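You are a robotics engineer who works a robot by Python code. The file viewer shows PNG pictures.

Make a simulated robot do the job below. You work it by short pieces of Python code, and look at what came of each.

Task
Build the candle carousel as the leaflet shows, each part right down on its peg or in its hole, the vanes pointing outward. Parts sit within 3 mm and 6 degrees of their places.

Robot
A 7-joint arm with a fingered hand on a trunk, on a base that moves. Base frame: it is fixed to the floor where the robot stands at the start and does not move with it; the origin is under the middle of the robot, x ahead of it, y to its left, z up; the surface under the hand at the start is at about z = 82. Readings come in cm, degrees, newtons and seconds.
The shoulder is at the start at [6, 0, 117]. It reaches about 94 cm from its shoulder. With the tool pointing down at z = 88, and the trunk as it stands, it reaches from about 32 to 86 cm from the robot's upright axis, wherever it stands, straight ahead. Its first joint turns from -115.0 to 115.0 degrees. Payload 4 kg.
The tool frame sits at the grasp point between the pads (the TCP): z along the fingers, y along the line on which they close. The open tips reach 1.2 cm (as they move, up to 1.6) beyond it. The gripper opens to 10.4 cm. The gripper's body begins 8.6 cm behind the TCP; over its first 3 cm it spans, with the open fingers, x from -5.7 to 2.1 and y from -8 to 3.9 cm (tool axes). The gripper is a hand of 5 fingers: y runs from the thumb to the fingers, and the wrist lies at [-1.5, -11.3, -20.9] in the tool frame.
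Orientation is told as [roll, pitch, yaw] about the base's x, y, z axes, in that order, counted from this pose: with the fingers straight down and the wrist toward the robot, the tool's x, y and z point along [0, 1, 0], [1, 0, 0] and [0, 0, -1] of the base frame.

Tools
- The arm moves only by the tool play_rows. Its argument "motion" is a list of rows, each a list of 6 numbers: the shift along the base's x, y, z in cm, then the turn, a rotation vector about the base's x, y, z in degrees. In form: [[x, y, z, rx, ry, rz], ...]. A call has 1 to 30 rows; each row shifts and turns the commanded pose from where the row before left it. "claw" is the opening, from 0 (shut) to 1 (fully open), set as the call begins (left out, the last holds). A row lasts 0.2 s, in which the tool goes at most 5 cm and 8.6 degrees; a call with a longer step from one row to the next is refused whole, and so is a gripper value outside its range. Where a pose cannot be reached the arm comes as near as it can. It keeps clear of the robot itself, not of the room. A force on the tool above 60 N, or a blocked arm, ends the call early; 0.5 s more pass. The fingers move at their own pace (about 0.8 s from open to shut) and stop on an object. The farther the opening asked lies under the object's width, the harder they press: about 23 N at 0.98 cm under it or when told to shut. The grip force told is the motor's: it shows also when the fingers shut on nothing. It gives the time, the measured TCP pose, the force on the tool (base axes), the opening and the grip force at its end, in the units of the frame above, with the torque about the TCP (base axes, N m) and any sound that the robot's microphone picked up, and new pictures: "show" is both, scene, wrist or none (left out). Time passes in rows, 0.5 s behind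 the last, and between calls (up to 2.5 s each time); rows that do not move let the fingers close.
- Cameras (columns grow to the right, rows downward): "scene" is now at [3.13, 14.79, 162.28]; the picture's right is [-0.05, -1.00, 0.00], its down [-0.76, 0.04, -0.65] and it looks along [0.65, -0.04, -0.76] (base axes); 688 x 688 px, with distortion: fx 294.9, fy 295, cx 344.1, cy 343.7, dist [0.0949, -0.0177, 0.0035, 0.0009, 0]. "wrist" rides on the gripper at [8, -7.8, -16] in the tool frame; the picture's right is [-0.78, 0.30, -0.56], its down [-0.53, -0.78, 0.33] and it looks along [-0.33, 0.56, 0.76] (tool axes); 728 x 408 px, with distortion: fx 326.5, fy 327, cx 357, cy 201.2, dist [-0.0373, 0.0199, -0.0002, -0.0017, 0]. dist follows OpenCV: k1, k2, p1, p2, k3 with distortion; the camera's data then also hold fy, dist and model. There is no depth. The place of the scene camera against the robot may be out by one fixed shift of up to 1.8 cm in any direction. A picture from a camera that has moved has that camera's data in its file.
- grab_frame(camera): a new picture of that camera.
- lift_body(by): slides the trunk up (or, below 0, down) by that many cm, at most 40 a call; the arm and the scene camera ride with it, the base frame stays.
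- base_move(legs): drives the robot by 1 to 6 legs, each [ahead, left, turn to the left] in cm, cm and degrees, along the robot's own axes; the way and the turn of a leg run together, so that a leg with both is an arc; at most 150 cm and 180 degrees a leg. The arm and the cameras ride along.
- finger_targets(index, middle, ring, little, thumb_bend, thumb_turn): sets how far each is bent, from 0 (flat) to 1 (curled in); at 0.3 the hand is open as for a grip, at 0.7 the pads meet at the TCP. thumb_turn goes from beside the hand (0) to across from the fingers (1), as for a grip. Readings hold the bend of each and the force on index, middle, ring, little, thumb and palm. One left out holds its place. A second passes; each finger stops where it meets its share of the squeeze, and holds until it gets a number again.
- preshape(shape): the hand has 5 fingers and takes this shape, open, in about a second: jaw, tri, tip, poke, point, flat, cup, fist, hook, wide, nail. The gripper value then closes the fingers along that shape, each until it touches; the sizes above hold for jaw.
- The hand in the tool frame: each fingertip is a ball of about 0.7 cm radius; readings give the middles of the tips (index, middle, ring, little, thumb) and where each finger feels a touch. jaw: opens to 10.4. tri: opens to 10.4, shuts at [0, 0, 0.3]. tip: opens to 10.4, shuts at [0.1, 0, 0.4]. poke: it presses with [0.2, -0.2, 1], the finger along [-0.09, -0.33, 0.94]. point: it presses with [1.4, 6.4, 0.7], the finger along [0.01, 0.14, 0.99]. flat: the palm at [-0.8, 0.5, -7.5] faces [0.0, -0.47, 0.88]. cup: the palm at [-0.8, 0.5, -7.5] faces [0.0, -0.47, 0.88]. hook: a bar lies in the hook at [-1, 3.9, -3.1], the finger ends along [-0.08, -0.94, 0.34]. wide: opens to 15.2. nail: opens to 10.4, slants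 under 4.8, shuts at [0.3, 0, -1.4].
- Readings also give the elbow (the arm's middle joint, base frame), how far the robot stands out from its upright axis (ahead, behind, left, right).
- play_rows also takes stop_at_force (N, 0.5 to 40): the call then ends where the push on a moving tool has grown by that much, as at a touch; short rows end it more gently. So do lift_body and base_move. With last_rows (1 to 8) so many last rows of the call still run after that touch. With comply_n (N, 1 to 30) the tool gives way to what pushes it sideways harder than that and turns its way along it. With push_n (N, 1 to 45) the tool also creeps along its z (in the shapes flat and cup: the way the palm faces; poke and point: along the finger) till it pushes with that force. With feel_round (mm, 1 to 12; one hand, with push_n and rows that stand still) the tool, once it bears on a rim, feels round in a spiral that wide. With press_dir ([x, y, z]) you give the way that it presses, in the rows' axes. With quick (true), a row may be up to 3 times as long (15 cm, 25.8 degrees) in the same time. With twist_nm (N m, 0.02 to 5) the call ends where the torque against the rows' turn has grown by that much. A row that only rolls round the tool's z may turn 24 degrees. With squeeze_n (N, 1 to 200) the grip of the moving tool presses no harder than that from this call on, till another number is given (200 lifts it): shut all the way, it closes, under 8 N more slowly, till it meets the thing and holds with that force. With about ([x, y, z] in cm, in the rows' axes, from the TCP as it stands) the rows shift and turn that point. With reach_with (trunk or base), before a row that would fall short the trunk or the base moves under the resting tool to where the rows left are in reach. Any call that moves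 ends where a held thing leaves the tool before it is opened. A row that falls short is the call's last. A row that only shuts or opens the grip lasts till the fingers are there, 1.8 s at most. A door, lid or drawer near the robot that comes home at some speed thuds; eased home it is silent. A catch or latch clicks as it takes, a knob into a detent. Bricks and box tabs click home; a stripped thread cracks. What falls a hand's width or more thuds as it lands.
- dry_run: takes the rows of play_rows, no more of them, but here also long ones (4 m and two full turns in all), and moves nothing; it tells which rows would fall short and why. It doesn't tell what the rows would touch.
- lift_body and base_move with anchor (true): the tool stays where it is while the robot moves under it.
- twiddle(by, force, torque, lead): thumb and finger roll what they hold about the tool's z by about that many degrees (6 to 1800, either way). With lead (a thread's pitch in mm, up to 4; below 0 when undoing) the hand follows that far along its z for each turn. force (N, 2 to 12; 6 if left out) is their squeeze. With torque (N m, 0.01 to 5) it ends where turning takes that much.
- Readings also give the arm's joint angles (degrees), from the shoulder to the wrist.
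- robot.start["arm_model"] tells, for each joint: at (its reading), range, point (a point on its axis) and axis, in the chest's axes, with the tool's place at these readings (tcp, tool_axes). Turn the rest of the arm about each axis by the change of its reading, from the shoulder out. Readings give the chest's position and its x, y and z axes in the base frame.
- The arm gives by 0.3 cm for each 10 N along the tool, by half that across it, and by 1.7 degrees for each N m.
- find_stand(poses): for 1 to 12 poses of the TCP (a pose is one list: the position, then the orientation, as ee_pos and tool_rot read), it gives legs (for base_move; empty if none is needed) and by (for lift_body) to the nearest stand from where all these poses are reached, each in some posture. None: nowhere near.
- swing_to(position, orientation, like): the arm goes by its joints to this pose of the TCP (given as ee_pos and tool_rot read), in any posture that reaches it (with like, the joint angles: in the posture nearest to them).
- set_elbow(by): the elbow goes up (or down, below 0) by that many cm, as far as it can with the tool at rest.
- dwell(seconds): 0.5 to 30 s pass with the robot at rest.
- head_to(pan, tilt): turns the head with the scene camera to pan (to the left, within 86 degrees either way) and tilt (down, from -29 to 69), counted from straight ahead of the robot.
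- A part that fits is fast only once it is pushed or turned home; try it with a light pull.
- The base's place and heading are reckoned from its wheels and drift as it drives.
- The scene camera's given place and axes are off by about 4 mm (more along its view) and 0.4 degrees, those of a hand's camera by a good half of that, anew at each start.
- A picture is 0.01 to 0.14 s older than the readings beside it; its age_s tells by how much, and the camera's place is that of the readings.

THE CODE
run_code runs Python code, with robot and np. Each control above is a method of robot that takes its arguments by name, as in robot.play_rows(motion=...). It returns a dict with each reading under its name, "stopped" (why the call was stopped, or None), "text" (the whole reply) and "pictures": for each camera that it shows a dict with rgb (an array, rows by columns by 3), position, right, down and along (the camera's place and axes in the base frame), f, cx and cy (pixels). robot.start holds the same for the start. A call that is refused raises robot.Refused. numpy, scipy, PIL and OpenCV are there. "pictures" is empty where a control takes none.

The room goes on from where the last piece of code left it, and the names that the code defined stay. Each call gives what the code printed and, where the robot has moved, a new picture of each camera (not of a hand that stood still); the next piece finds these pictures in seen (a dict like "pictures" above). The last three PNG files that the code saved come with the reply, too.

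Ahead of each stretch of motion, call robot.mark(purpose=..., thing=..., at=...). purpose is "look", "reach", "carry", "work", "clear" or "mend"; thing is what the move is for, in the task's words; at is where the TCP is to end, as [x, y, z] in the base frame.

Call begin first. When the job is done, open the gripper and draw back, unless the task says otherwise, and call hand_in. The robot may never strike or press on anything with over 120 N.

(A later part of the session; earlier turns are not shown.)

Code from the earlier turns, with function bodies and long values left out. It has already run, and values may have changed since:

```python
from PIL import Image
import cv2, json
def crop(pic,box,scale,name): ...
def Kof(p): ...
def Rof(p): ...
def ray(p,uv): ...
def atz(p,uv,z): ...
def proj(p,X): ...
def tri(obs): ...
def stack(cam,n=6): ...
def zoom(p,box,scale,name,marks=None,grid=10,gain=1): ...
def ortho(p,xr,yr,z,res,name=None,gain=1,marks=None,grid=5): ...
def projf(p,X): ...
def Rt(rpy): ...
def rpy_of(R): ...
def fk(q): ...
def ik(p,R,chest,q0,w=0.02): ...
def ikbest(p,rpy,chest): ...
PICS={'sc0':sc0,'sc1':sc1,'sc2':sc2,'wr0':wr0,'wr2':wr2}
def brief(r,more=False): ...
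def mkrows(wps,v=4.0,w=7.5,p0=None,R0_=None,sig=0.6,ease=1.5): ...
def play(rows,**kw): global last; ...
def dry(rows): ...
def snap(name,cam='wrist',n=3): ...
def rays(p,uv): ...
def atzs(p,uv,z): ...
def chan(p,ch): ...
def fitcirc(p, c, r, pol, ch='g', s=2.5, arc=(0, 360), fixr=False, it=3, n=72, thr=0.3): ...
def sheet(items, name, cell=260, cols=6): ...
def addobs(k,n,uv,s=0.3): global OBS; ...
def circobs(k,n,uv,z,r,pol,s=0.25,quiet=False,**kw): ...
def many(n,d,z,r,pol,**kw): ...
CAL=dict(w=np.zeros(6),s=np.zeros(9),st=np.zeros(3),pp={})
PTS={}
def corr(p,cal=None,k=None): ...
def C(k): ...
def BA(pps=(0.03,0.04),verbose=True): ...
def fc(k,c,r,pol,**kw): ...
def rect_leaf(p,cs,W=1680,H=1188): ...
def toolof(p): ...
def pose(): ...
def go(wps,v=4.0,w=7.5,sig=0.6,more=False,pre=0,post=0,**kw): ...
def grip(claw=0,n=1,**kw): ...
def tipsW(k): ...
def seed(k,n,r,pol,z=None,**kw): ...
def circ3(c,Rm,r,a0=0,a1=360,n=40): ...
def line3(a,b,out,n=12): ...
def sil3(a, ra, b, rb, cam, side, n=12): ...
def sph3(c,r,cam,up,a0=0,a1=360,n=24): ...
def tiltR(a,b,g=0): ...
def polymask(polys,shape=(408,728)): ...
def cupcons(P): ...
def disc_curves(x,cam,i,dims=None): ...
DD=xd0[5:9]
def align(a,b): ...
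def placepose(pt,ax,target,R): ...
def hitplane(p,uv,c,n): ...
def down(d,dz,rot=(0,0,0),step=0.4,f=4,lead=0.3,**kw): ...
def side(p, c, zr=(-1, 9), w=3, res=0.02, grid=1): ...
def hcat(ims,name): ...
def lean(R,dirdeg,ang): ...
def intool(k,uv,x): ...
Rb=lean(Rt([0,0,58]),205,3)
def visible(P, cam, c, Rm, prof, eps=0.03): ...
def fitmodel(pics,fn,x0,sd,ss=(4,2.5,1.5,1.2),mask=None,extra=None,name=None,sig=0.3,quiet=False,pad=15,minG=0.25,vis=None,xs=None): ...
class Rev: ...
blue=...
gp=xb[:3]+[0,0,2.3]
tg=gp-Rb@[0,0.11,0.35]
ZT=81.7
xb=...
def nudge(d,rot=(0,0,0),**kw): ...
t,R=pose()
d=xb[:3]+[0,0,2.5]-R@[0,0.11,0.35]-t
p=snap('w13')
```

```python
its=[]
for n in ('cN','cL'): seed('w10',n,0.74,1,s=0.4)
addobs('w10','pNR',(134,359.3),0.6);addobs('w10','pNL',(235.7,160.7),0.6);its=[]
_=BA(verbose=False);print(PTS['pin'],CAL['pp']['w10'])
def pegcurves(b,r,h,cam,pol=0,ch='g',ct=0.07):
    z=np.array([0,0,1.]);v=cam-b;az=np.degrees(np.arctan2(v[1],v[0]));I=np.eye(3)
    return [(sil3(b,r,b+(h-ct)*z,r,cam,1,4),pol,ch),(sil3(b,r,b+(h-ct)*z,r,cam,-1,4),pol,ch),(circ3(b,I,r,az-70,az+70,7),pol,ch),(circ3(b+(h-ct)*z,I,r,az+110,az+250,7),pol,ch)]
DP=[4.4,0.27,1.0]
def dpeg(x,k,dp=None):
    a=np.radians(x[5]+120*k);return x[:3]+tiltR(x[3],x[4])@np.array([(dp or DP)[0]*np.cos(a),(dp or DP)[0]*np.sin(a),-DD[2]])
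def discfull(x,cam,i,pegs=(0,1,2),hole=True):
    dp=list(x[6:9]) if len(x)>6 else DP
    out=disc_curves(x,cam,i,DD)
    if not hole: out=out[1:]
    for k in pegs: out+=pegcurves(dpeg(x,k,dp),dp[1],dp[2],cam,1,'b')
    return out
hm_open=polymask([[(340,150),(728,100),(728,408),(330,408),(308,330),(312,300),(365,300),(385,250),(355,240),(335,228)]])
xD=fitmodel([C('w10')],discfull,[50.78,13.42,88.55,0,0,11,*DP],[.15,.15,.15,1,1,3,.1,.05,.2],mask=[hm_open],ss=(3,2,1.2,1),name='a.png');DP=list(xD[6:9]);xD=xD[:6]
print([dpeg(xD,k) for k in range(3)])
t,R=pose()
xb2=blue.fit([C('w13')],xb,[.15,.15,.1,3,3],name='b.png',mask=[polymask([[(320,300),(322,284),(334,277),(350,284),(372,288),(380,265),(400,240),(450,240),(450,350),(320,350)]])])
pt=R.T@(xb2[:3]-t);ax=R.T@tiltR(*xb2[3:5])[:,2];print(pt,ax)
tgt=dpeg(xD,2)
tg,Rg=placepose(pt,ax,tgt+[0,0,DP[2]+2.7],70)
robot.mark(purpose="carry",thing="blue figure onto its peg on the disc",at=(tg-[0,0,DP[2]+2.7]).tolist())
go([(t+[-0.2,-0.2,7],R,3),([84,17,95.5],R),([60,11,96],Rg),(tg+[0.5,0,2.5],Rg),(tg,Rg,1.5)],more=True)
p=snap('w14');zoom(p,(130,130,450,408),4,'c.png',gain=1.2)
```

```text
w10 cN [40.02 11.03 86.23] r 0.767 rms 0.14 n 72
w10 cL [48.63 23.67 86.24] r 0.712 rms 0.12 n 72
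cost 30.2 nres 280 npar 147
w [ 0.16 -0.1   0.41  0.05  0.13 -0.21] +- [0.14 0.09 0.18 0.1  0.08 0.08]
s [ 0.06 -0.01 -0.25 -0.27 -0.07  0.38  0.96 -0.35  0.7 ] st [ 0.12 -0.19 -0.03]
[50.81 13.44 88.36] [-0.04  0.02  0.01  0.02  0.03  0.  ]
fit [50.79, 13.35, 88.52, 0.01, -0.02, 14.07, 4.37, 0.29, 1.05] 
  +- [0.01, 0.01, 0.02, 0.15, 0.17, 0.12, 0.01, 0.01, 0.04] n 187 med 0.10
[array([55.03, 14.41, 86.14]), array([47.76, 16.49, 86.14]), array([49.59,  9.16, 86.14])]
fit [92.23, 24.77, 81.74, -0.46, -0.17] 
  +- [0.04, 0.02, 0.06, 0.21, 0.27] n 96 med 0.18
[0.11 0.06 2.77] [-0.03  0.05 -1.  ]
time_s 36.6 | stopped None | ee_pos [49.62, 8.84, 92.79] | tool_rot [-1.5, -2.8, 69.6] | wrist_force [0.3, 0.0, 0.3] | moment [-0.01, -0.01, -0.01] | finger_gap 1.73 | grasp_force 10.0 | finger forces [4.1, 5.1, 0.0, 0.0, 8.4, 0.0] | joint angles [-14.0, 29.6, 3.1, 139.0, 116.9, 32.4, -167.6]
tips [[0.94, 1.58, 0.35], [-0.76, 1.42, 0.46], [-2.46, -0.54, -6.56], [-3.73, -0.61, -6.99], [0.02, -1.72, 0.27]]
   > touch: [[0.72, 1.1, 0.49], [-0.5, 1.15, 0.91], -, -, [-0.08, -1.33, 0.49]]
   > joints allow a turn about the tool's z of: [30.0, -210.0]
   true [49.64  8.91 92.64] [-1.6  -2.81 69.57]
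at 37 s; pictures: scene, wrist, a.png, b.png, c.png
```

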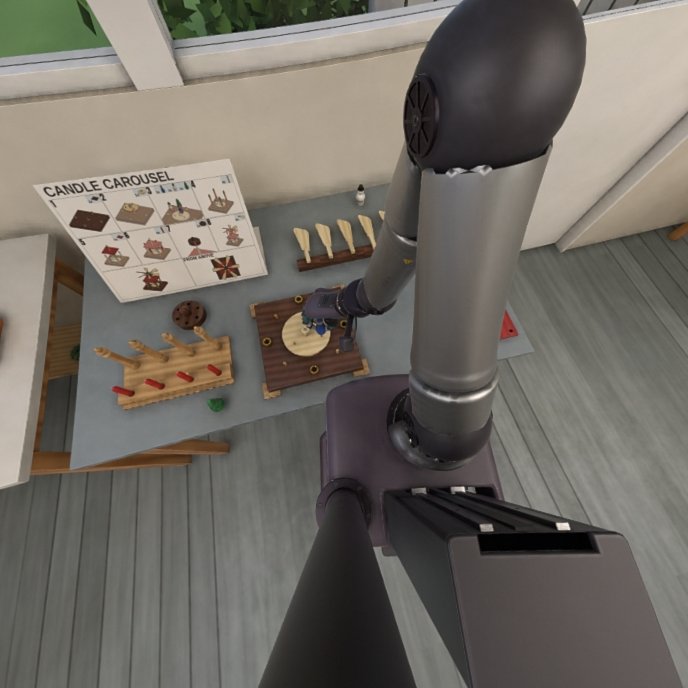

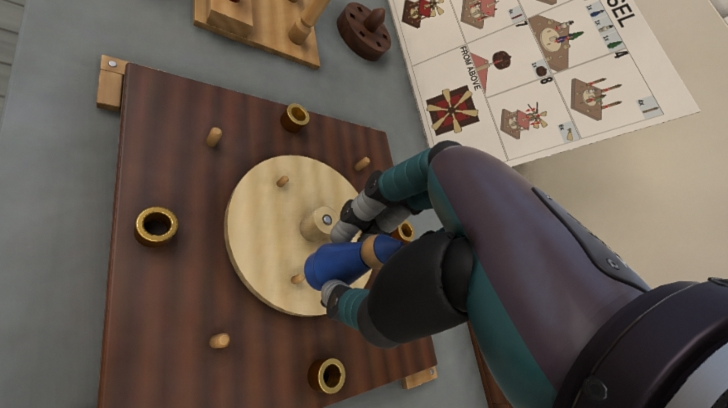

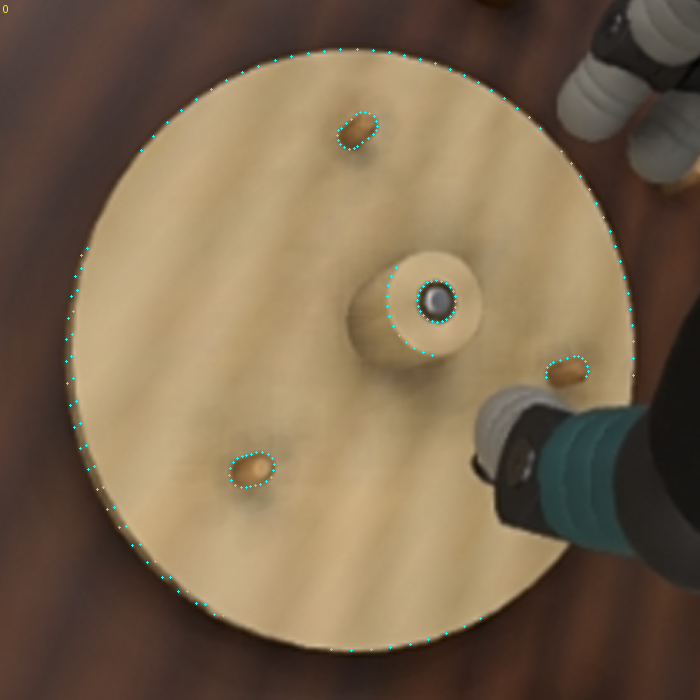

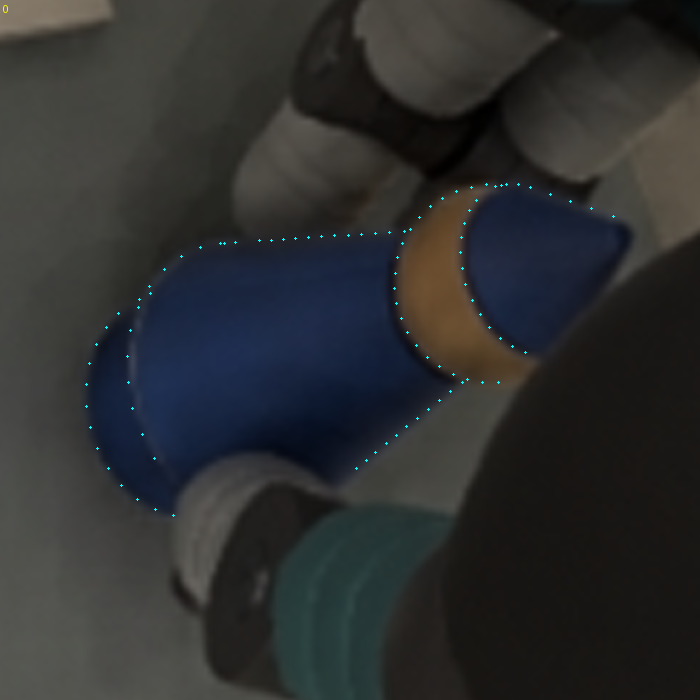

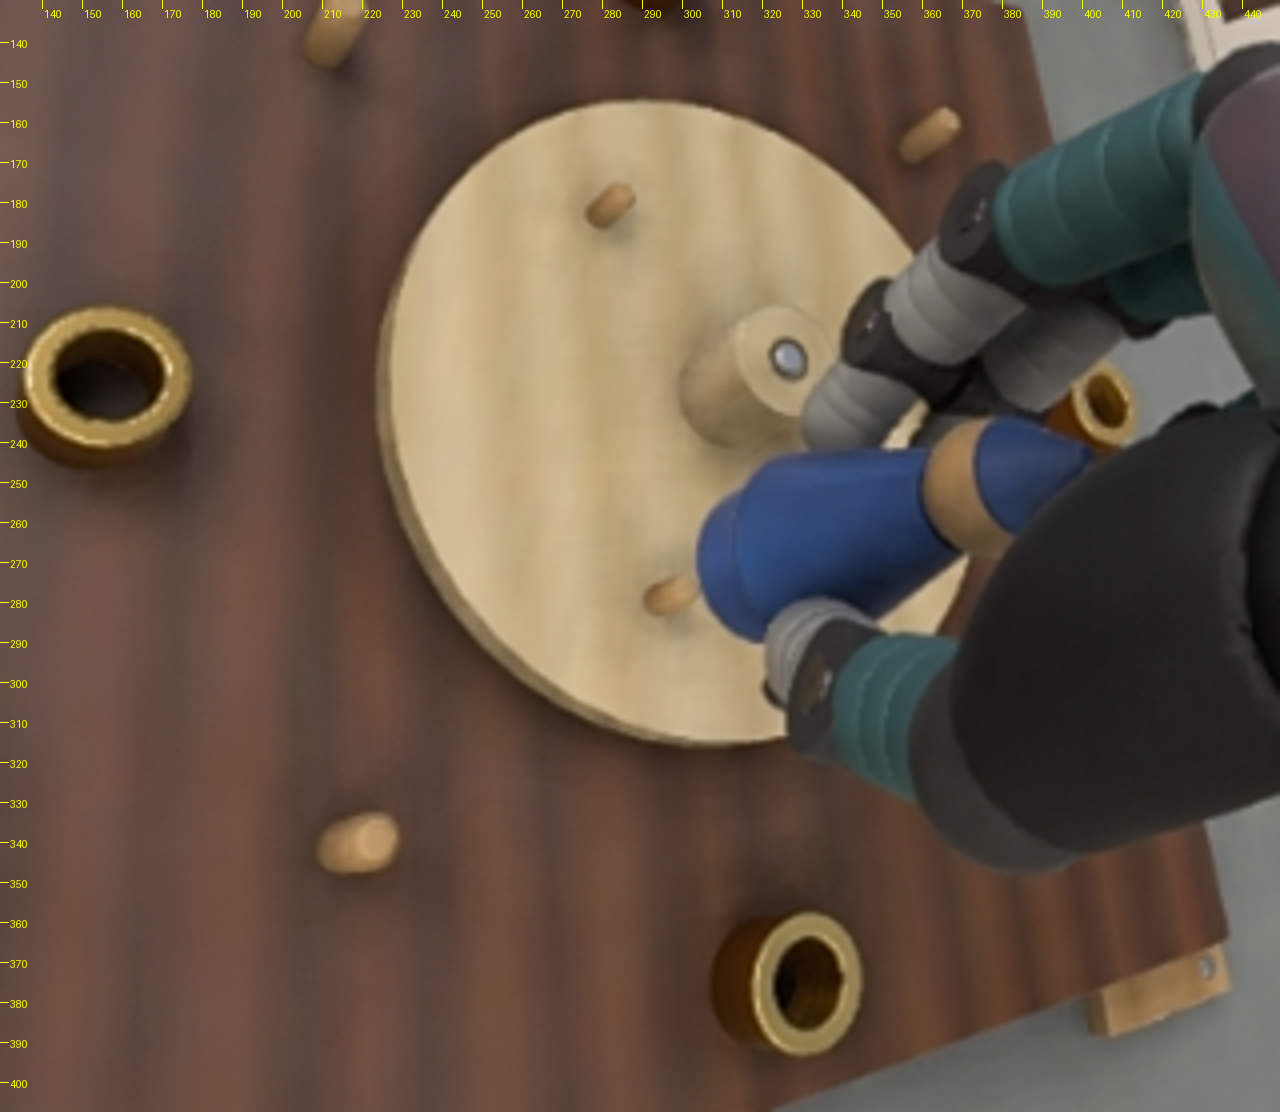

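```python
its=[]
for n in ('cN','cL','cR','cF'): seed('w14',n,0.74,1,s=0.35 if n!='cF' else 0.6)
addobs('w14','pNR',(223.8,339.5),0.6);addobs('w14','pFL',(366.5,159.7),0.6);addobs('w14','scrFR',(431.3,371),0.6)
sheet(its,'a.png');its=[]
_=BA(verbose=False);print(PTS['pin'],CAL['pp']['w14'])
def handmask(k,extra=()):
    p=C(k);t,R=toolof(PICS[k]);tp=PICS[k]['tips'];m=np.zeros((408,728),np.uint8)
    for a,b,ra,rb in handcaps(tp):
        for s in np.linspace(0,1,8):
            X=t+R@(a+(b-a)*s);uv=projf(p,X)[0];dep=(X-p['position'])@p['along']
            if dep>3 and uv[0]>-500: cv2.circle(m,(int(round(uv[0])),int(round(uv[1]))),int((ra+(rb-ra)*s)*326.5/dep+2.5),1,-1)
    for q in extra: cv2.fillPoly(m,[np.int32(q)],1)
    return m>0
def handcaps(tp,which='all'):
    A=np.array;caps=[]
    ty=tp[4][1]
    th=[A(tp[4]),A([0,ty*0.86-0.95,-1.0]),A([0,ty*0.42-2.63,-4.9]),A([0,-2.3,-7.0])]
    caps+=[(th[0],th[1],.78,.95),(th[1],th[2],.95,1.25),(th[2],th[3],1.45,1.95)]
    if which=='thumb': return caps
    for i in (0,1):
        x,y=tp[i][:2];f=[A(tp[i]),A([x,y*0.92+1.28,-0.55]),A([x,y*0.62+3.18,-2.6]),A([x,2.9,-7.5])]
        caps+=[(f[0],f[1],.72,.8),(f[1],f[2],.8,.9),(f[2],f[3],.9,1.1)]
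    caps+=[(A([-2.7,2.8,-3.3]),A([-2.7,2.9,-7.5]),.9,1.),(A([-2.7,2.8,-3.3]),A([-2.6,.4,-4.0]),.9,.8),(A([-2.6,.4,-4.0]),A([-2.5,-.6,-5.8]),.8,.7),(A([-4.3,2,-4.3]),A([-4.5,2.2,-8]),.85,.9),(A([-4.3,2,-4.3]),A([-3.7,-.7,-5.5]),.85,.7)]
    for x in (0.6,-1.7,-4.0): caps+=[(A([x,2.2,-8.2]),A([x*0.5-0.7,-4.5,-12.5]),1.8,2.6)]
    caps+=[(A([-1.5,-4.5,-12.5]),A([-1.5,-11.3,-20.9]),3.6,4.2)]
    return caps
def thumbmask(k):
    p=C(k);t,R=toolof(PICS[k]);tp=PICS[k]['tips'];m=np.zeros((408,728),np.uint8)
    for a,b,ra,rb in handcaps(tp,'thumb'):
        for s in np.linspace(0,1,8):
            X=t+R@(a+(b-a)*s);uv=projf(p,X)[0];dep=(X-p['position'])@p['along']
            cv2.circle(m,(int(round(uv[0])),int(round(uv[1]))),int((ra+(rb-ra)*s)*326.5/dep+2.5),1,-1)
    return m>0
m=handmask('w14');a=PICS['w14']['rgb'].copy();a[m^cv2.erode(m.astype(np.uint8),np.ones((3,3))).astype(bool)]=(255,255,0);Image.fromarray(a).resize((1456,816)).save('a.png')
fig=polymask([[(301,262),(320,240),(400,230),(400,290),(315,293),(302,280)]])
xD=fitmodel([C('w14')],discfull,xD,[.1,.1,.03,.3,.3,2],mask=[m|fig],ss=(3,2,1.2,1),name='b.png')
def inhand(model,k,pt,ax,gz=0.4,gxy=(0,0.11),gs=0.07,zs=0.08,tsd=4,**kw):
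    t,R=toolof(PICS[k]);a=R@ax;x0=np.r_[t+R@pt,-np.degrees(np.arcsin(a[1])),np.degrees(np.arcsin(a[0]))]
    def ex(y):
        b=R.T@(y[:3]-t);a=R.T@tiltR(y[3],y[4])[:,2];g=b+a*(gz-b[2])/a[2]
        return (g[:2]-gxy)/gs
    kw.setdefault('mask',[thumbmask(k)])
    x=model.fit([C(k)],x0,[.5,.5,zs,tsd,tsd],extra=ex,**kw)
    pt=R.T@(x[:3]-t);ax=R.T@tiltR(x[3],x[4])[:,2];print('in tool',pt,'axis',ax[:2]*57.3,'grip off',ex(x)*gs);return pt,ax,x
pt,ax,x=inhand(blue,'w14',pt,ax,name='c.png')
print(dpeg(xD,2),x[:3])
```

```text
w14 cN [39.85 11.23 86.2 ] r 0.750 rms 0.09 n 72
w14 cL [48.45 23.87 86.2 ] r 0.717 rms 0.13 n 72
w14 cR [52.52  2.62 86.2 ] r 0.723 rms 0.10 n 72
w14 cF [61.06 15.27 86.21] r 0.703 rms 0.12 n 72
cost 31.4 nres 300 npar 153
w [ 0.17 -0.09  0.4   0.05  0.14 -0.18] +- [0.13 0.08 0.17 0.09 0.08 0.07]
s [ 0.06 -0.01 -0.24 -0.27 -0.06  0.4   0.94 -0.33  0.74] st [ 0.11 -0.18 -0.02]
[50.83 13.45 88.35] [ 0.   -0.02  0.01 -0.   -0.01 -0.01]
fit [50.75, 13.37, 88.5, -0.12, -0.04, 13.89] 
  +- [0.01, 0.01, 0.02, 0.15, 0.2, 0.2] n 140 med 0.10
fit [49.56, 9.07, 89.95, 0.12, 2.28] 
  +- [0.03, 0.02, 0.05, 0.2, 0.27] n 87 med 0.18
in tool [ 0.21 -0.01  2.69] axis [-3.77  3.49] grip off [0.06 0.02]
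[49.54  9.17 86.13] [49.56  9.07 89.95]
at 37 s; pictures: a.png, b.png, c.png
```

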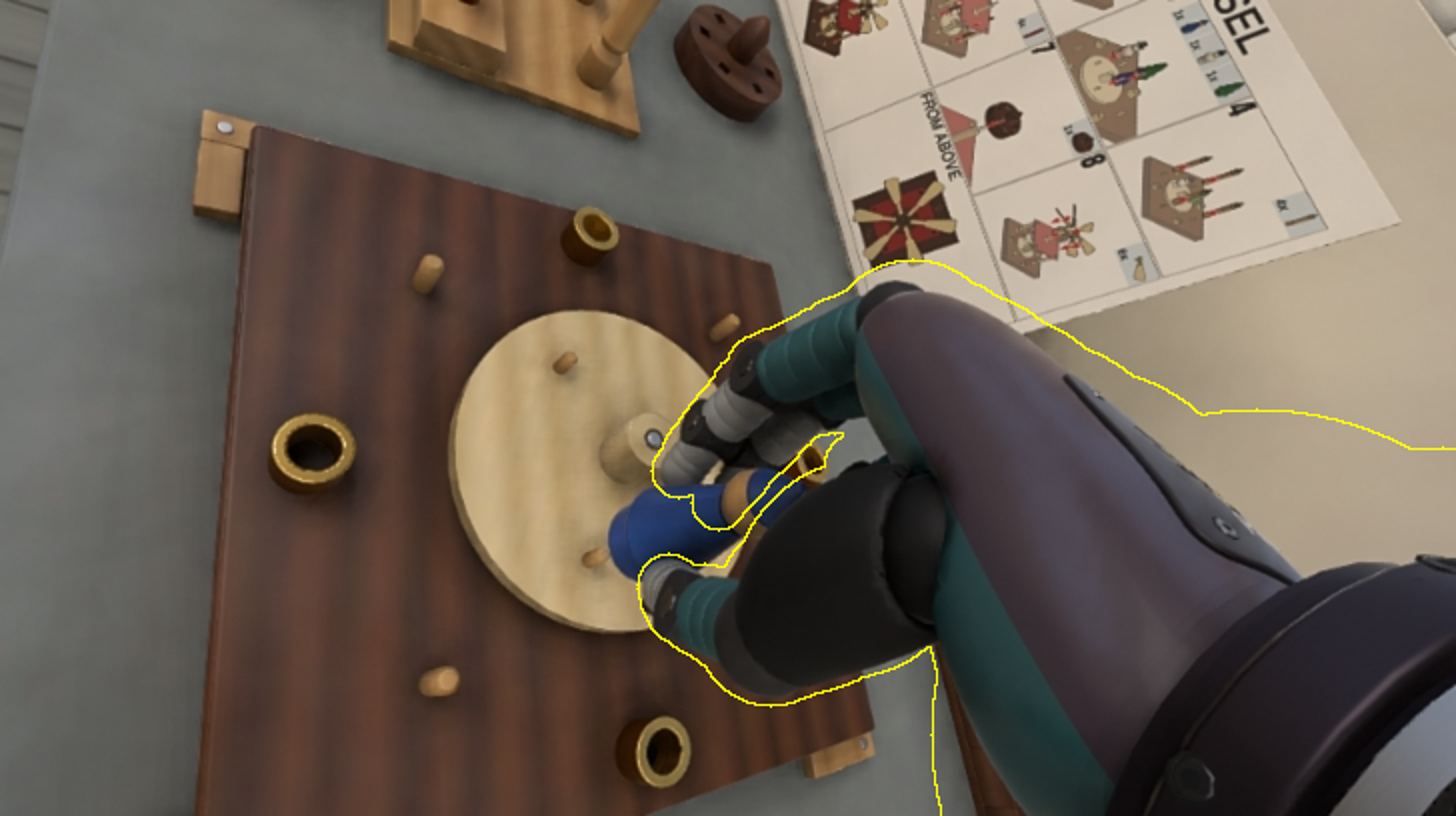

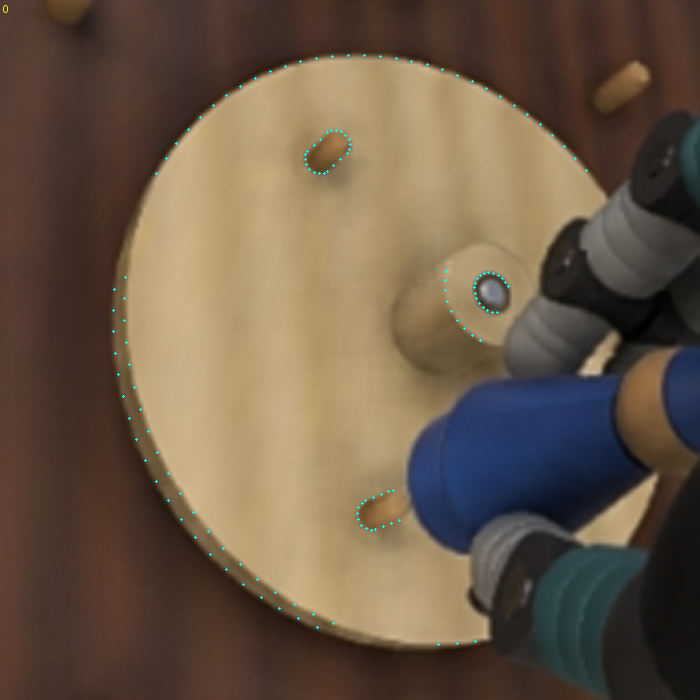

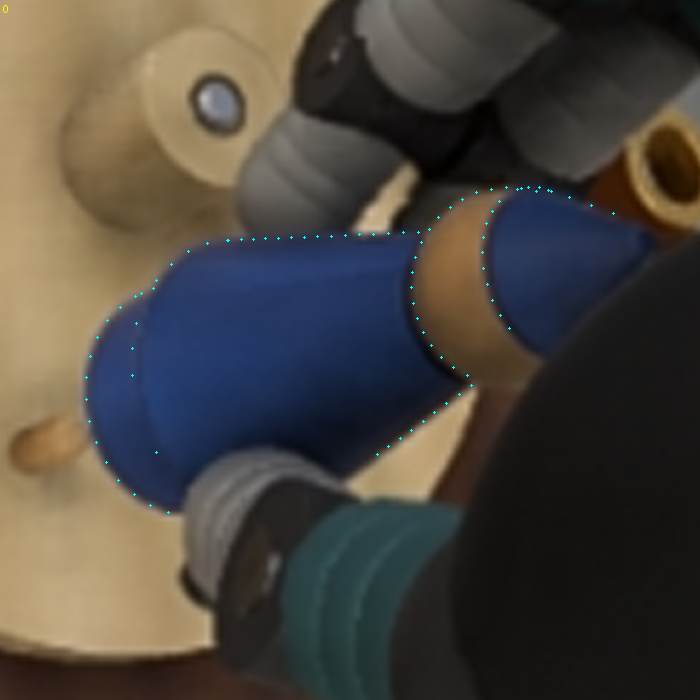

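```python
tgt=dpeg(xD,2)
tg,Rg=placepose(pt,ax,tgt+[0,0,DP[2]+0.35],80)
go([(tg+[0,0,0.8],Rg,2),(tg,Rg,1)],w=5,sig=0.5)
p=snap('w15')
pt,ax,x=inhand(blue,'w15',pt,ax,name='a.png')
xD2=fitmodel([C('w15')],lambda x,c,i:discfull(x,c,i,pegs=(1,)),xD,[.1,.1,.02,.2,.2,1],mask=[handmask('w15')|fig],ss=(2,1.2,1))
print(tgt,dpeg(xD2,2),x[:3])
```

```text
time_s 37.9 | stopped None | ee_pos [49.5, 9.11, 90.32] | tool_rot [-3.5, -3.6, 80.2] | wrist_force [0.1, 0.7, 0.4] | moment [0.0, 0.01, 0.01] | finger_gap 1.73 | grasp_force 10.1 | finger forces [4.3, 5.1, 0.1, 0.0, 8.4, 0.1] | joint angles [-19.8, 36.2, -4.8, 136.1, 110.8, 39.9, -172.8]
   > touch: [[0.73, 1.18, 0.53], [-0.43, 1.06, 0.83], -, -, [-0.02, -1.29, 0.51]]
   > joints allow a turn about the tool's z of: [40.0, -210.0]
   true [49.54  9.16 90.33] [-3.6  -3.61 80.03]
fit [49.5, 9.32, 87.66, 0.25, 0.09] 
  +- [0.03, 0.02, 0.05, 0.21, 0.24] n 87 med 0.18
in tool [ 0.24 -0.02  2.66] axis [-3.73  3.39] grip off [0.09 0.01]
fit [50.8, 13.45, 88.51, -0.04, -0.0, 13.74] 
  +- [0.01, 0.01, 0.02, 0.14, 0.18, 0.31] n 90 med 0.11
[49.54  9.17 86.13] [49.58  9.26 86.13] [49.5   9.32 87.66]
at 38 s; pictures: scene, wrist, a.png
```

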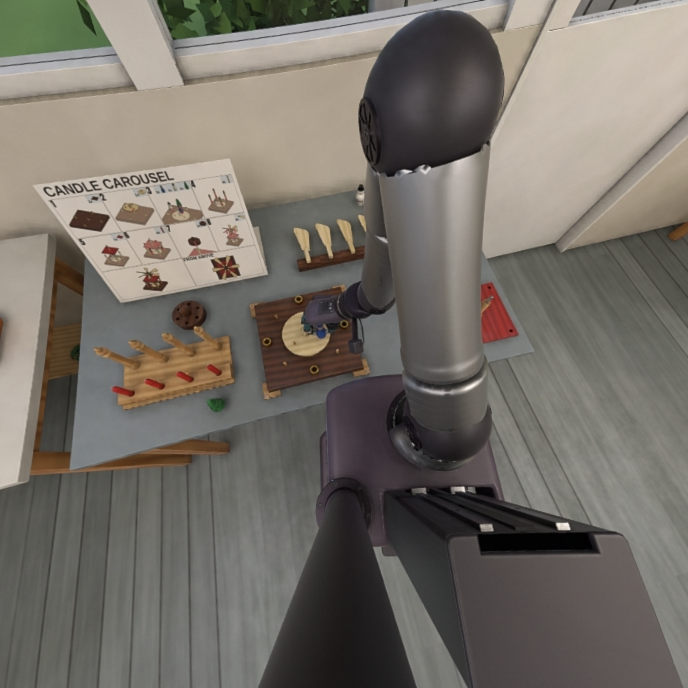

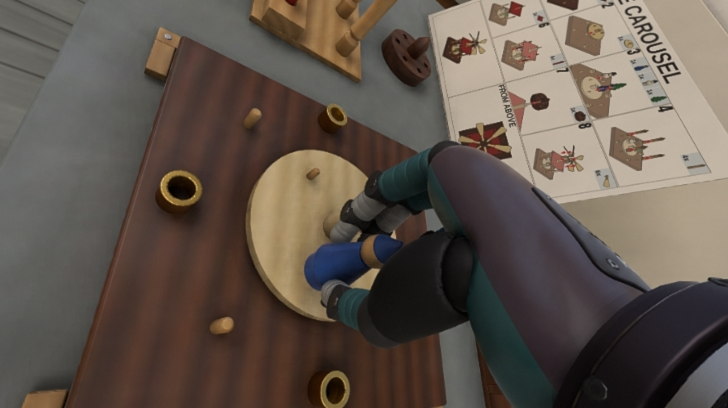

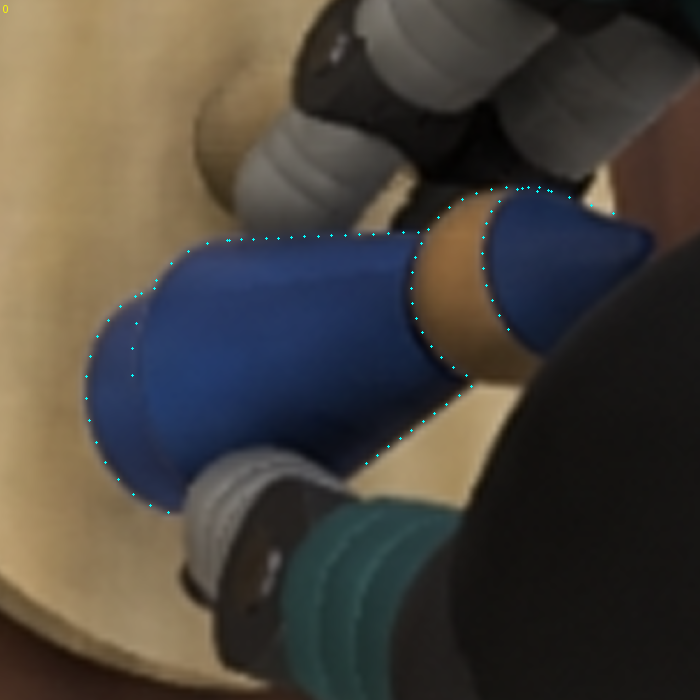

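```python
r=down([0.05,-0.08],2.0,step=0.25,lead=0.1,f=3.5)
p=snap('w16')
pt,ax,x=inhand(blue,'w16',pt,ax,name='a.png',zs=0.2)
xD2=fitmodel([C('w16')],lambda x,c,i:discfull(x,c,i,pegs=(1,)),xD,[.1,.1,.02,.5,.5,3],mask=[handmask('w16')|fig],ss=(3,2,1.2,1))
print(dpeg(xD2,2),x[:3])
```

```text
time_s 39.7 | stopped stopped in row 6: the force on the tool changed by as much as was asked; the commanded pose now lies on the row's line, as far along as the tool got | ee_pos [49.47, 9.14, 89.75] | tool_rot [-3.6, -3.8, 80.2] | wrist_force [1.3, -0.1, 1.9] | moment [0.02, 0.01, 0.03] | finger_gap 1.73 | grasp_force 10.1 | finger forces [4.7, 5.4, 0.1, 0.0, 8.8, 0.0] | joint angles [-25.3, 38.1, -10.6, 135.8, 112.0, 43.7, -172.5]
tips [[0.94, 1.58, 0.35], [-0.76, 1.42, 0.46], [-2.46, -0.54, -6.56], [-3.73, -0.61, -6.99], [0.02, -1.72, 0.27]]
   > touch: [[0.74, 1.22, 0.5], [-0.46, 1.08, 0.81], -, -, [-0.02, -1.3, 0.54]]
   > joints allow a turn about the tool's z of: [40.0, -210.0]
   > stopped in row 6: the force on the tool changed by as much as was asked; the commanded pose now lies on the row's line, as far along as the tool got
   true [49.5   8.98 89.67] [-3.58 -3.59 80.14] moved [-0.04 -0.19 -0.66]
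fit [49.44, 9.14, 87.03, 0.55, 0.27] 
  +- [0.03, 0.02, 0.06, 0.23, 0.26] n 88 med 0.18
in tool [ 0.25 -0.01  2.64] axis [-3.93  3.09] grip off [ 0.1 -0. ]
fit [50.69, 13.32, 88.51, 1.33, -0.03, 13.29] 
  +- [0.01, 0.02, 0.02, 0.27, 0.34, 0.38] n 91 med 0.11
[49.44  9.19 86.03] [49.44  9.14 87.03]
at 40 s; pictures: scene, wrist, a.png
```

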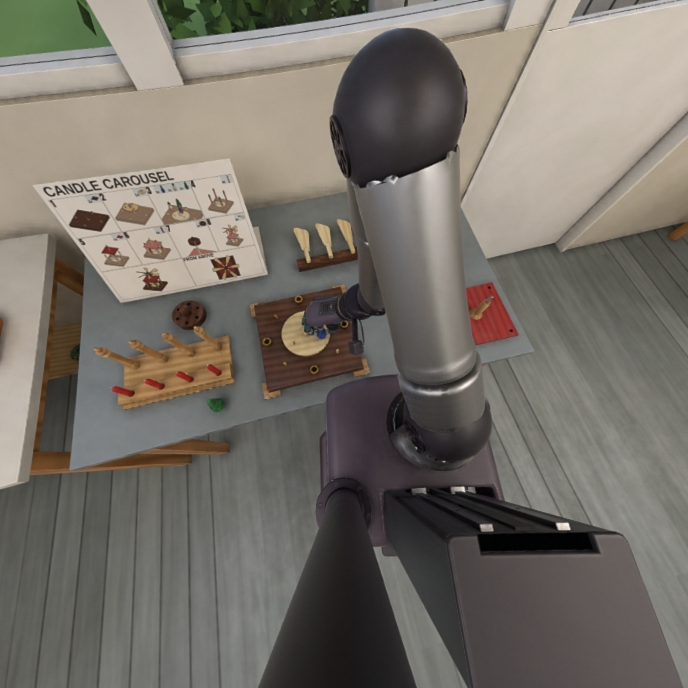

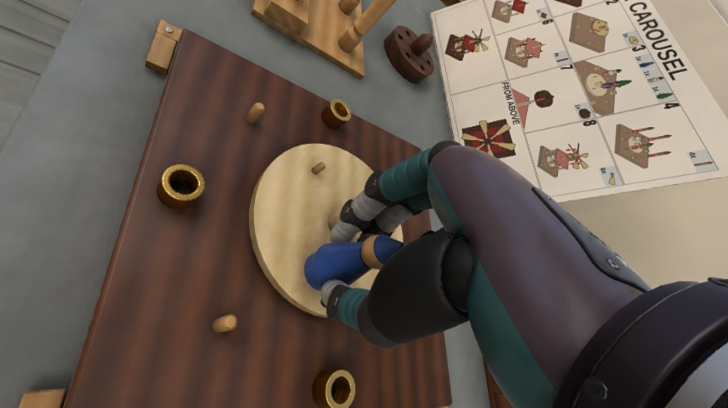

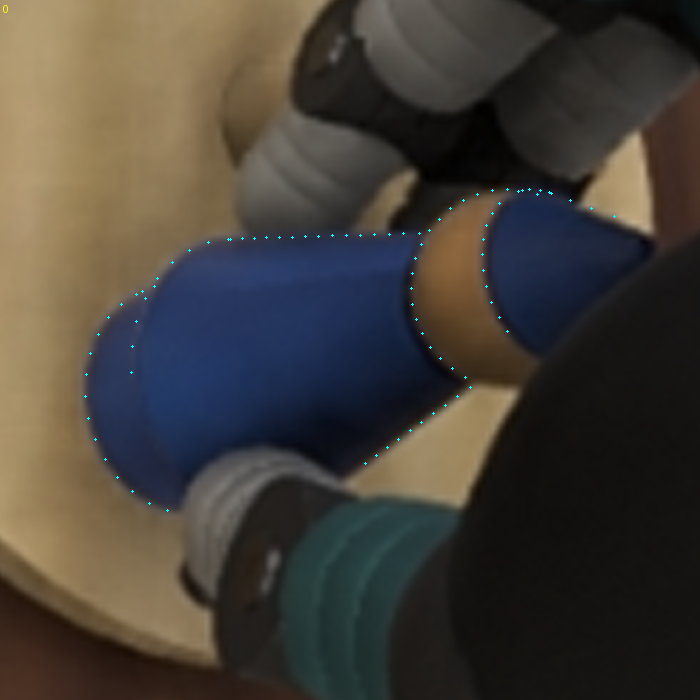

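```python
def feel(mm=3,f=6,n=2,**kw):
    t0,_=pose();r=play([[0]*6]*n,push_n=f,feel_round=mm,press_dir=[0,0,-1],**kw);brief(r,True);t,R=pose();print('   true',t,rpy_of(R),'moved',t-t0);return r
r=feel(3,6)
p=snap('w17')
pt,ax,x=inhand(blue,'w17',pt,ax,name='a.png',zs=0.2)
xD2=fitmodel([C('w17')],lambda x,c,i:discfull(x,c,i,pegs=(1,)),xD,[.1,.1,.02,.5,.5,3],mask=[handmask('w17')|fig],ss=(4,2,1.2,1))
print(dpeg(xD2,2),x[:3])
```

```text
time_s 43.7 | stopped stopped in row 2: it sank and bears again, or is held from two sides; the commanded pose is now the measured one | ee_pos [49.63, 9.1, 88.46] | tool_rot [-3.8, -4.2, 80.2] | wrist_force [0.0, 0.5, 2.0] | moment [0.05, 0.02, 0.01] | finger_gap 1.82 | grasp_force 9.6 | finger forces [5.3, 5.3, 0.1, 0.0, 8.7, 0.0] | joint angles [-32.0, 42.4, -17.6, 135.1, 114.7, 49.8, -173.0]
tips [[0.94, 1.58, 0.35], [-0.98, 1.43, 0.22], [-2.46, -0.54, -6.56], [-3.73, -0.61, -6.99], [0.02, -1.72, 0.27]]
   > mean force: [0.05, 0.12, 2.64]
   > touch: [[0.69, 1.18, 0.5], [-0.6, 1.02, 0.82], -, -, [-0.03, -1.28, 0.4]]
   > joints allow a turn about the tool's z of: [40.0, -210.0]
   > the tool went since the first touch: [0.06, 0.09, -1.15]
   > stopped in row 2: it sank and bears again, or is held from two sides; the commanded pose is now the measured one
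   true [49.67  9.08 88.52] [-3.8  -4.15 80.25] moved [ 0.17  0.1  -1.15]
fit [49.66, 9.29, 85.87, 1.91, -1.08] 
  +- [0.03, 0.03, 0.06, 0.22, 0.25] n 89 med 0.11
in tool [0.22 0.01 2.64] axis [-3.05  2.08] grip off [ 0.1  -0.02]
fit [50.81, 13.34, 88.51, 0.98, 0.47, 10.91] 
  +- [0.01, 0.02, 0.02, 0.32, 0.36, 0.45] n 82 med 0.22
[49.37  9.26 86.07] [49.66  9.29 85.87]
at 44 s; pictures: scene, wrist, a.png
```

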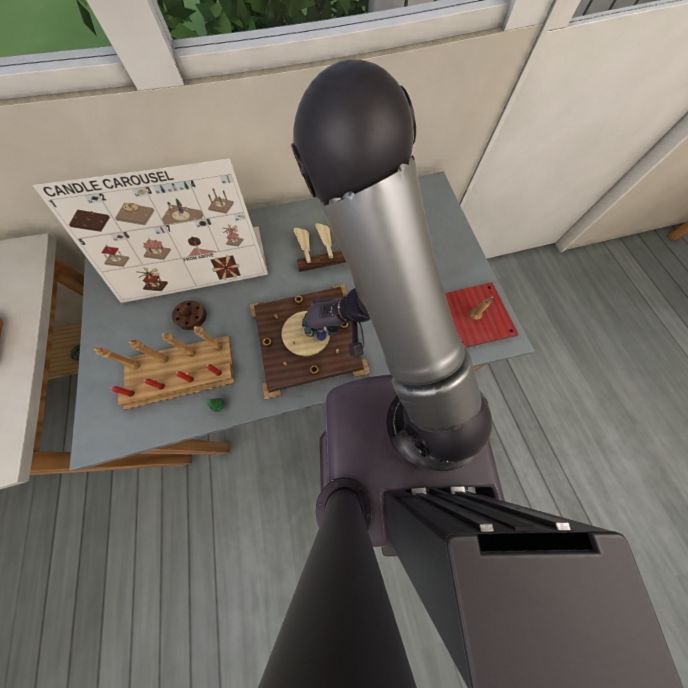

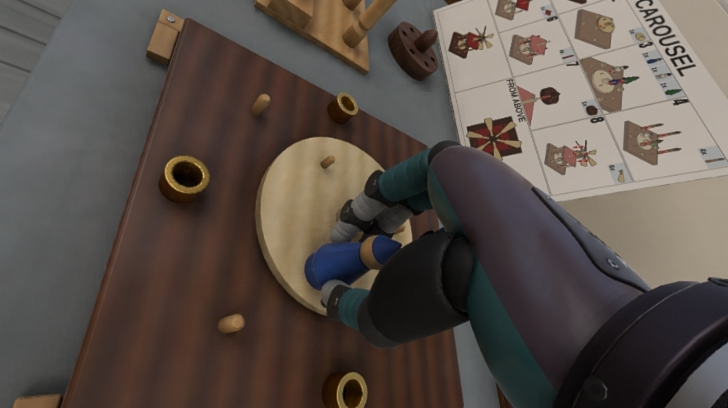

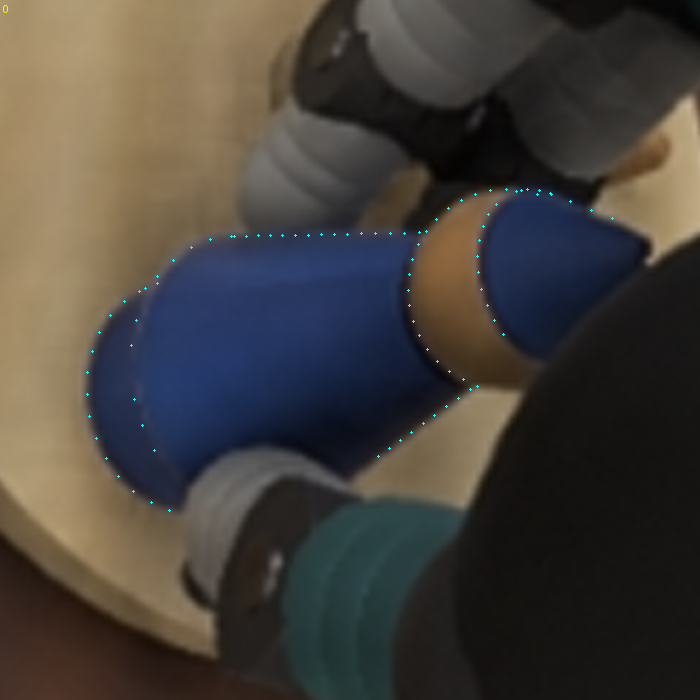

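```python
its=[]
for k in ('w15','w16','w17'):
    for n in ('cN','cL','cR'): seed(k,n,0.74,1,s=0.4,quiet=True)
its=[]
_=BA(pps=(0.05,0.08),verbose=False);print(PTS['pin'],[CAL['pp'][k] for k in ('w14','w15','w16','w17')])
for k in ('w14','w15','w16','w17'):
    xD2=fitmodel([C(k)],lambda x,c,i:discfull(x,c,i,pegs=(1,) if k!='w17' else (0,1)),xD,[.1,.1,.05,1,1,5],mask=[(handmask(k)|fig)&~polymask([[(392,220),(408,220),(408,236),(392,236)]])],ss=(6,3,1.2,1),name='a.png',quiet=True)
    _,_,x=inhand(blue,k,np.array([.2,0,2.55]),ax,zs=0.02,quiet=True,gs=0.3)
    print(k,xD2,'peg',dpeg(xD2,2),'foot',x)
```

```text
cost 25.4 nres 336 npar 171
w [ 0.15 -0.08  0.38  0.08  0.14 -0.18] +- [0.13 0.08 0.16 0.1  0.09 0.09]
s [ 0.06 -0.04 -0.2  -0.25 -0.07  0.38  0.88 -0.35  0.72] st [ 0.13 -0.21 -0.02]
[50.79 13.44 88.39] [array([ 0.01, -0.03,  0.03,  0.  , -0.02, -0.01]), array([-0.03, -0.07, -0.01, -0.06,  0.01,  0.01]), array([ 0.06,  0.04,  0.  ,  0.02, -0.04, -0.01]), array([-0.04,  0.03, -0.03,  0.02,  0.05, -0.01])]
in tool [ 0.27 -0.08  2.54] axis [-3.56  3.16] grip off [ 0.14 -0.07]
w14 [50.74 13.37 88.5  -0.04 -0.08 13.73] peg [49.52  9.17 86.12] foot [49.47  9.03 90.09  0.36  1.96]
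in tool [ 0.33 -0.17  2.53] axis [-3.45  3.1 ] grip off [ 0.2  -0.16]
w15 [50.74 13.34 88.52 -0.1   0.17 13.94] peg [49.52  9.14 86.15] foot [49.37  9.18 87.77  0.48 -0.22]
in tool [ 0.25 -0.01  2.55] axis [-3.74  2.83] grip off [ 0.11 -0.01]
w16 [50.73 13.33 88.55  1.87 -0.56 13.82] peg [49.53  9.22 86.02] foot [49.44  9.14 87.12  0.77  0.04]
in tool [ 0.35 -0.03  2.54] axis [-2.83  1.76] grip off [ 0.25 -0.08]
w17 [50.73 13.33 88.55  2.01 -0.38 12.17] peg [49.41  9.26 86.02] foot [49.51  9.26 85.97  2.19 -1.36]
at 44 s; pictures: a.png
```

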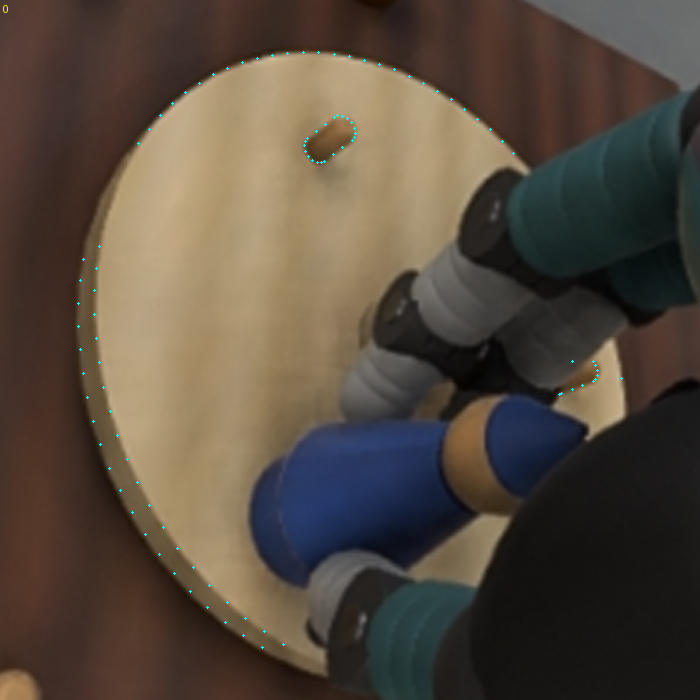

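```python
ca,sa=np.cos(np.radians(11)),np.sin(np.radians(11))
def uvz(X): X=np.array(X);return np.array([X[0]*ca+X[1]*sa,-X[0]*sa+X[1]*ca,X[2]])
for k,uv in (('sc2',(490,257.3)),('sc2',(550,243)),('wr2',(325,219.5)),('wr2',(380,243)),('wr0',(380,217)),('sc0',(510,342))): print(k,uvz(atz(C(k),uv,0)))
print('table back',uvz(atz(C('w11'),(295,88),ZT)),uvz(atz(C('w11'),(395,400),ZT)),uvz(PTS['tc']))
zoom(PICS['wr2'],(200,0,420,260),4,'b.png')
snow=Rev(lambda d:[('f',0,d[0],d[1],d[0],80),('s',d[2],d[3]),('s',d[4],d[5]),('f',d[6],d[7],d[6]+0.15,d[7],90,90),('f',d[6]+0.15,d[8],d[9],d[8],0,100)],[1.26,1.28,2.8,1.48,4.8,0.95,5.7,1.05,0.65,6.8])
xs=snow.fit([C(k) for k in ('w3','wr2','wr0','sc2')],[100.1,-5.1,81.7,0,0],[.6,.6,.05,.01,.01],dsd=[.03,.03,.3,.1,.3,.1,.3,.1,.1,.3],name='a.png',pad=6,ss=(3,2,1.5,1.2))
print(uvz(xs[:3]))
```

```text
sc2 [ 113.33 -118.45    0.  ]
sc2 [ 113.52 -157.8     0.  ]
wr2 [113.36 -94.04   0.  ]
wr2 [ 113.01 -128.3     0.  ]
wr0 [ 113.06 -113.41    0.  ]
sc0 [ 113.67 -134.68    0.  ]
table back [103.64  27.39  81.7 ] [103.52  -6.05  81.7 ] [103.28 -56.16  81.78]
fit [100.14, -4.99, 81.83, -0.0, -0.0, 1.23, 1.28, 2.79, 1.43, 4.47, 0.92, 5.59, 1.06, 0.66, 6.76] 
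  +- [0.04, 0.01, 0.04, 0.01, 0.01, 0.02, 0.03, 0.04, 0.02, 0.06, 0.02, 0.04, 0.02, 0.02, 0.04] n 424 med 0.19
[ 97.35 -24.01  81.83]
at 44 s; pictures: b.png, a.png
```

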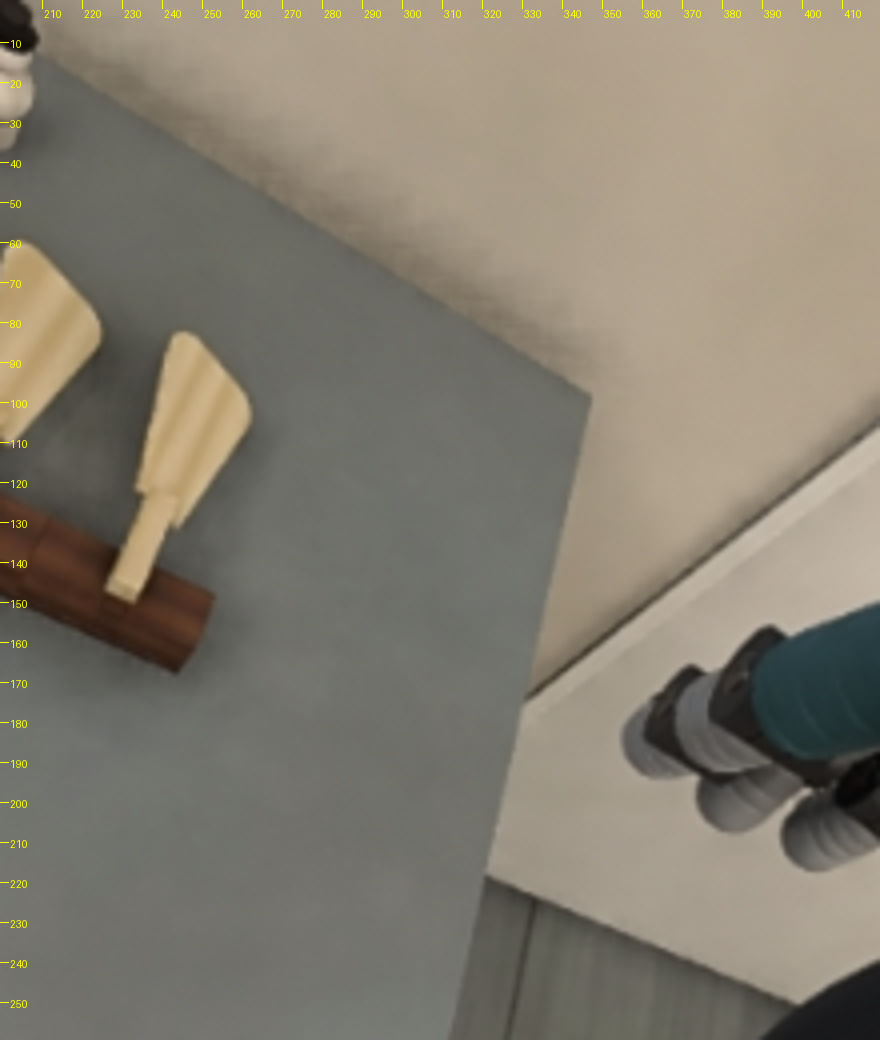

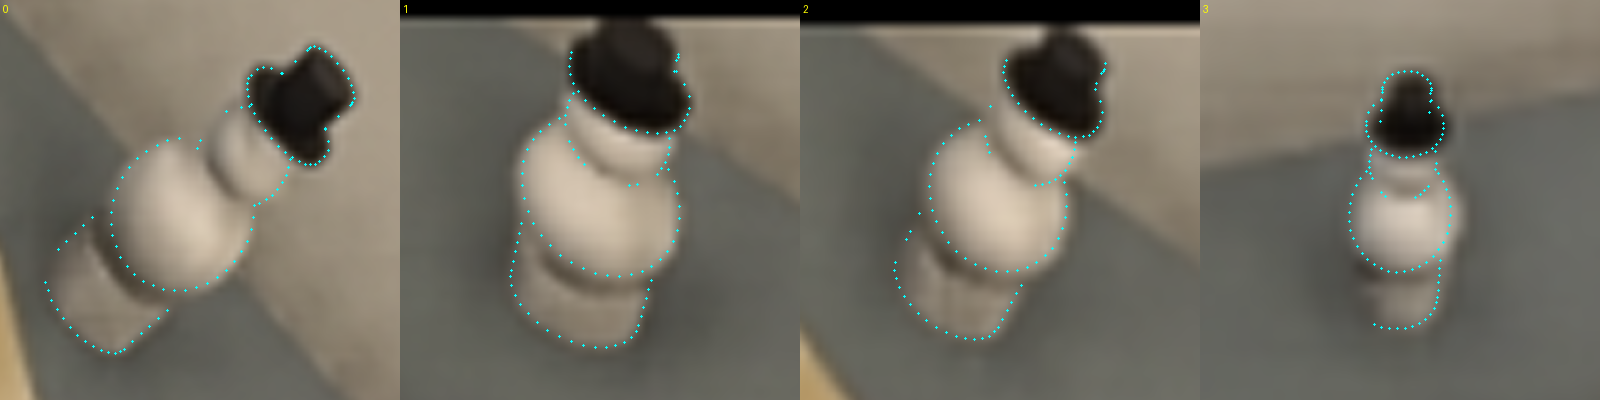

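```python
for a,b in (((258,218),(184,86)),((227,221),(139,90))):
    X,e=tri([(C('sc0'),a),(C('sc2'),b)]);print(uvz(X),e)
# wall/door-frame edge is an upright line: intersect its planes from two cameras
def vline(k,uv): o,d=ray(C(k),uv);return o[:2],d[:2]/np.linalg.norm(d[:2])
def vint(L):
    A=np.zeros((2,2));b=np.zeros(2)
    for o,d in L: M=np.eye(2)-np.outer(d,d);A+=M;b+=M@o
    return np.linalg.solve(A,b)
print(uvz(np.r_[vint([vline('wr2',(400,120)),vline('wr2',(335,171)),vline('sc2',(460,203)),vline('sc2',(475,170.5)),vline('sc0',(463,301))]),0]))
```

```text
[108.66  17.11 113.75] [array([0.2, 0.4]), array([-0.4, -0.7])]
[109.23  27.12 113.63] [array([0.1, 0.2]), array([-0.3, -0.4])]
[ 96.74 -65.33   0.  ]
at 44 s; pictures: none, as the robot has not moved
```

```python
def release(thing,claw,up,d=(0,0),R=None,wait=2,v=2.5):
    t,R_=pose();robot.mark(purpose="clear",thing=thing,at=(t+[d[0],d[1],up]).tolist())
    rows=[[0]*6]*wait+mkrows([(t+[0,0,min(1.2,up/2)],R_,1.2),(t+[d[0],d[1],up],R_ if R is None else R,v)],p0=t,R0_=R_,sig=0.4)
    r=play(rows,claw=claw);brief(r);return r
release("blue figure",0.32,7.5)
p=snap('w18');zoom(p,(100,100,450,408),3,'b.png')
robot.mark(purpose="reach",thing="snowman",at=(xs[:3]+[0,0,3]).tolist())
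Rs=Rt([0,0,5])
go([([60,6,97],Rt([0,0,60])),([95,-3.8,95],Rs),(np.r_[xs[:2],91.5],Rs,2.5)],claw=0.44,more=True)
p=snap('w19')
xs=snow.fit([C(k) for k in ('w19','w3','wr2','wr0')],xs,[.3,.3,.1,.01,.01],dsd=[.03,.03,.3,.1,.3,.1,.3,.1,.1,.3],name='a.png',pad=6,ss=(4,2,1.5,1.2),mask=[thumbmask('w19'),None,None,None])
```

```text
time_s 46.4 | stopped None | ee_pos [49.54, 9.31, 95.87] | tool_rot [-3.8, -4.1, 80.2] | wrist_force [-0.2, 0.5, 0.3] | moment [0.01, 0.04, -0.01] | finger_gap 3.33 | grasp_force 0.2 | finger forces [0.1, 0.0, 0.0, 0.0, 0.0, 0.0] | joint angles [-33.4, 24.6, -19.4, 137.4, 97.8, 42.5, -154.4]
   > joints allow a turn about the tool's z of: [40.0, -200.0]
time_s 50.2 | stopped None | ee_pos [100.18, -5.2, 91.54] | tool_rot [-0.1, 0.0, 5.2] | wrist_force [0.8, -1.0, 0.2] | moment [-0.01, 0.02, 0.01] | finger_gap 4.38 | grasp_force 0.1 | finger forces [0.0, 0.1, 0.0, 0.0, 0.0, 0.0] | joint angles [-16.2, 80.3, -47.1, 39.0, 66.3, 38.5, -28.0]
tips [[0.86, 2.94, 0.32], [-0.8, 2.85, 0.39], [-2.49, -0.61, -5.54], [-3.74, -0.76, -6.16], [0.08, -3.14, 0.29]]
   > joints allow a turn about the tool's z of: [50.0, -30.0]
   true [100.3   -5.1   91.44] [ 0.02 -0.15  5.13]
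fit [99.97, -5.08, 82.01, -0.0, -0.0, 1.2, 1.28, 2.82, 1.47, 4.42, 0.81, 5.53, 1.03, 0.7, 6.66] 
  +- [0.01, 0.01, 0.03, 0.01, 0.01, 0.01, 0.03, 0.04, 0.01, 0.05, 0.01, 0.04, 0.01, 0.01, 0.04] n 415 med 0.22
at 50 s; pictures: scene, wrist, b.png, a.png
```

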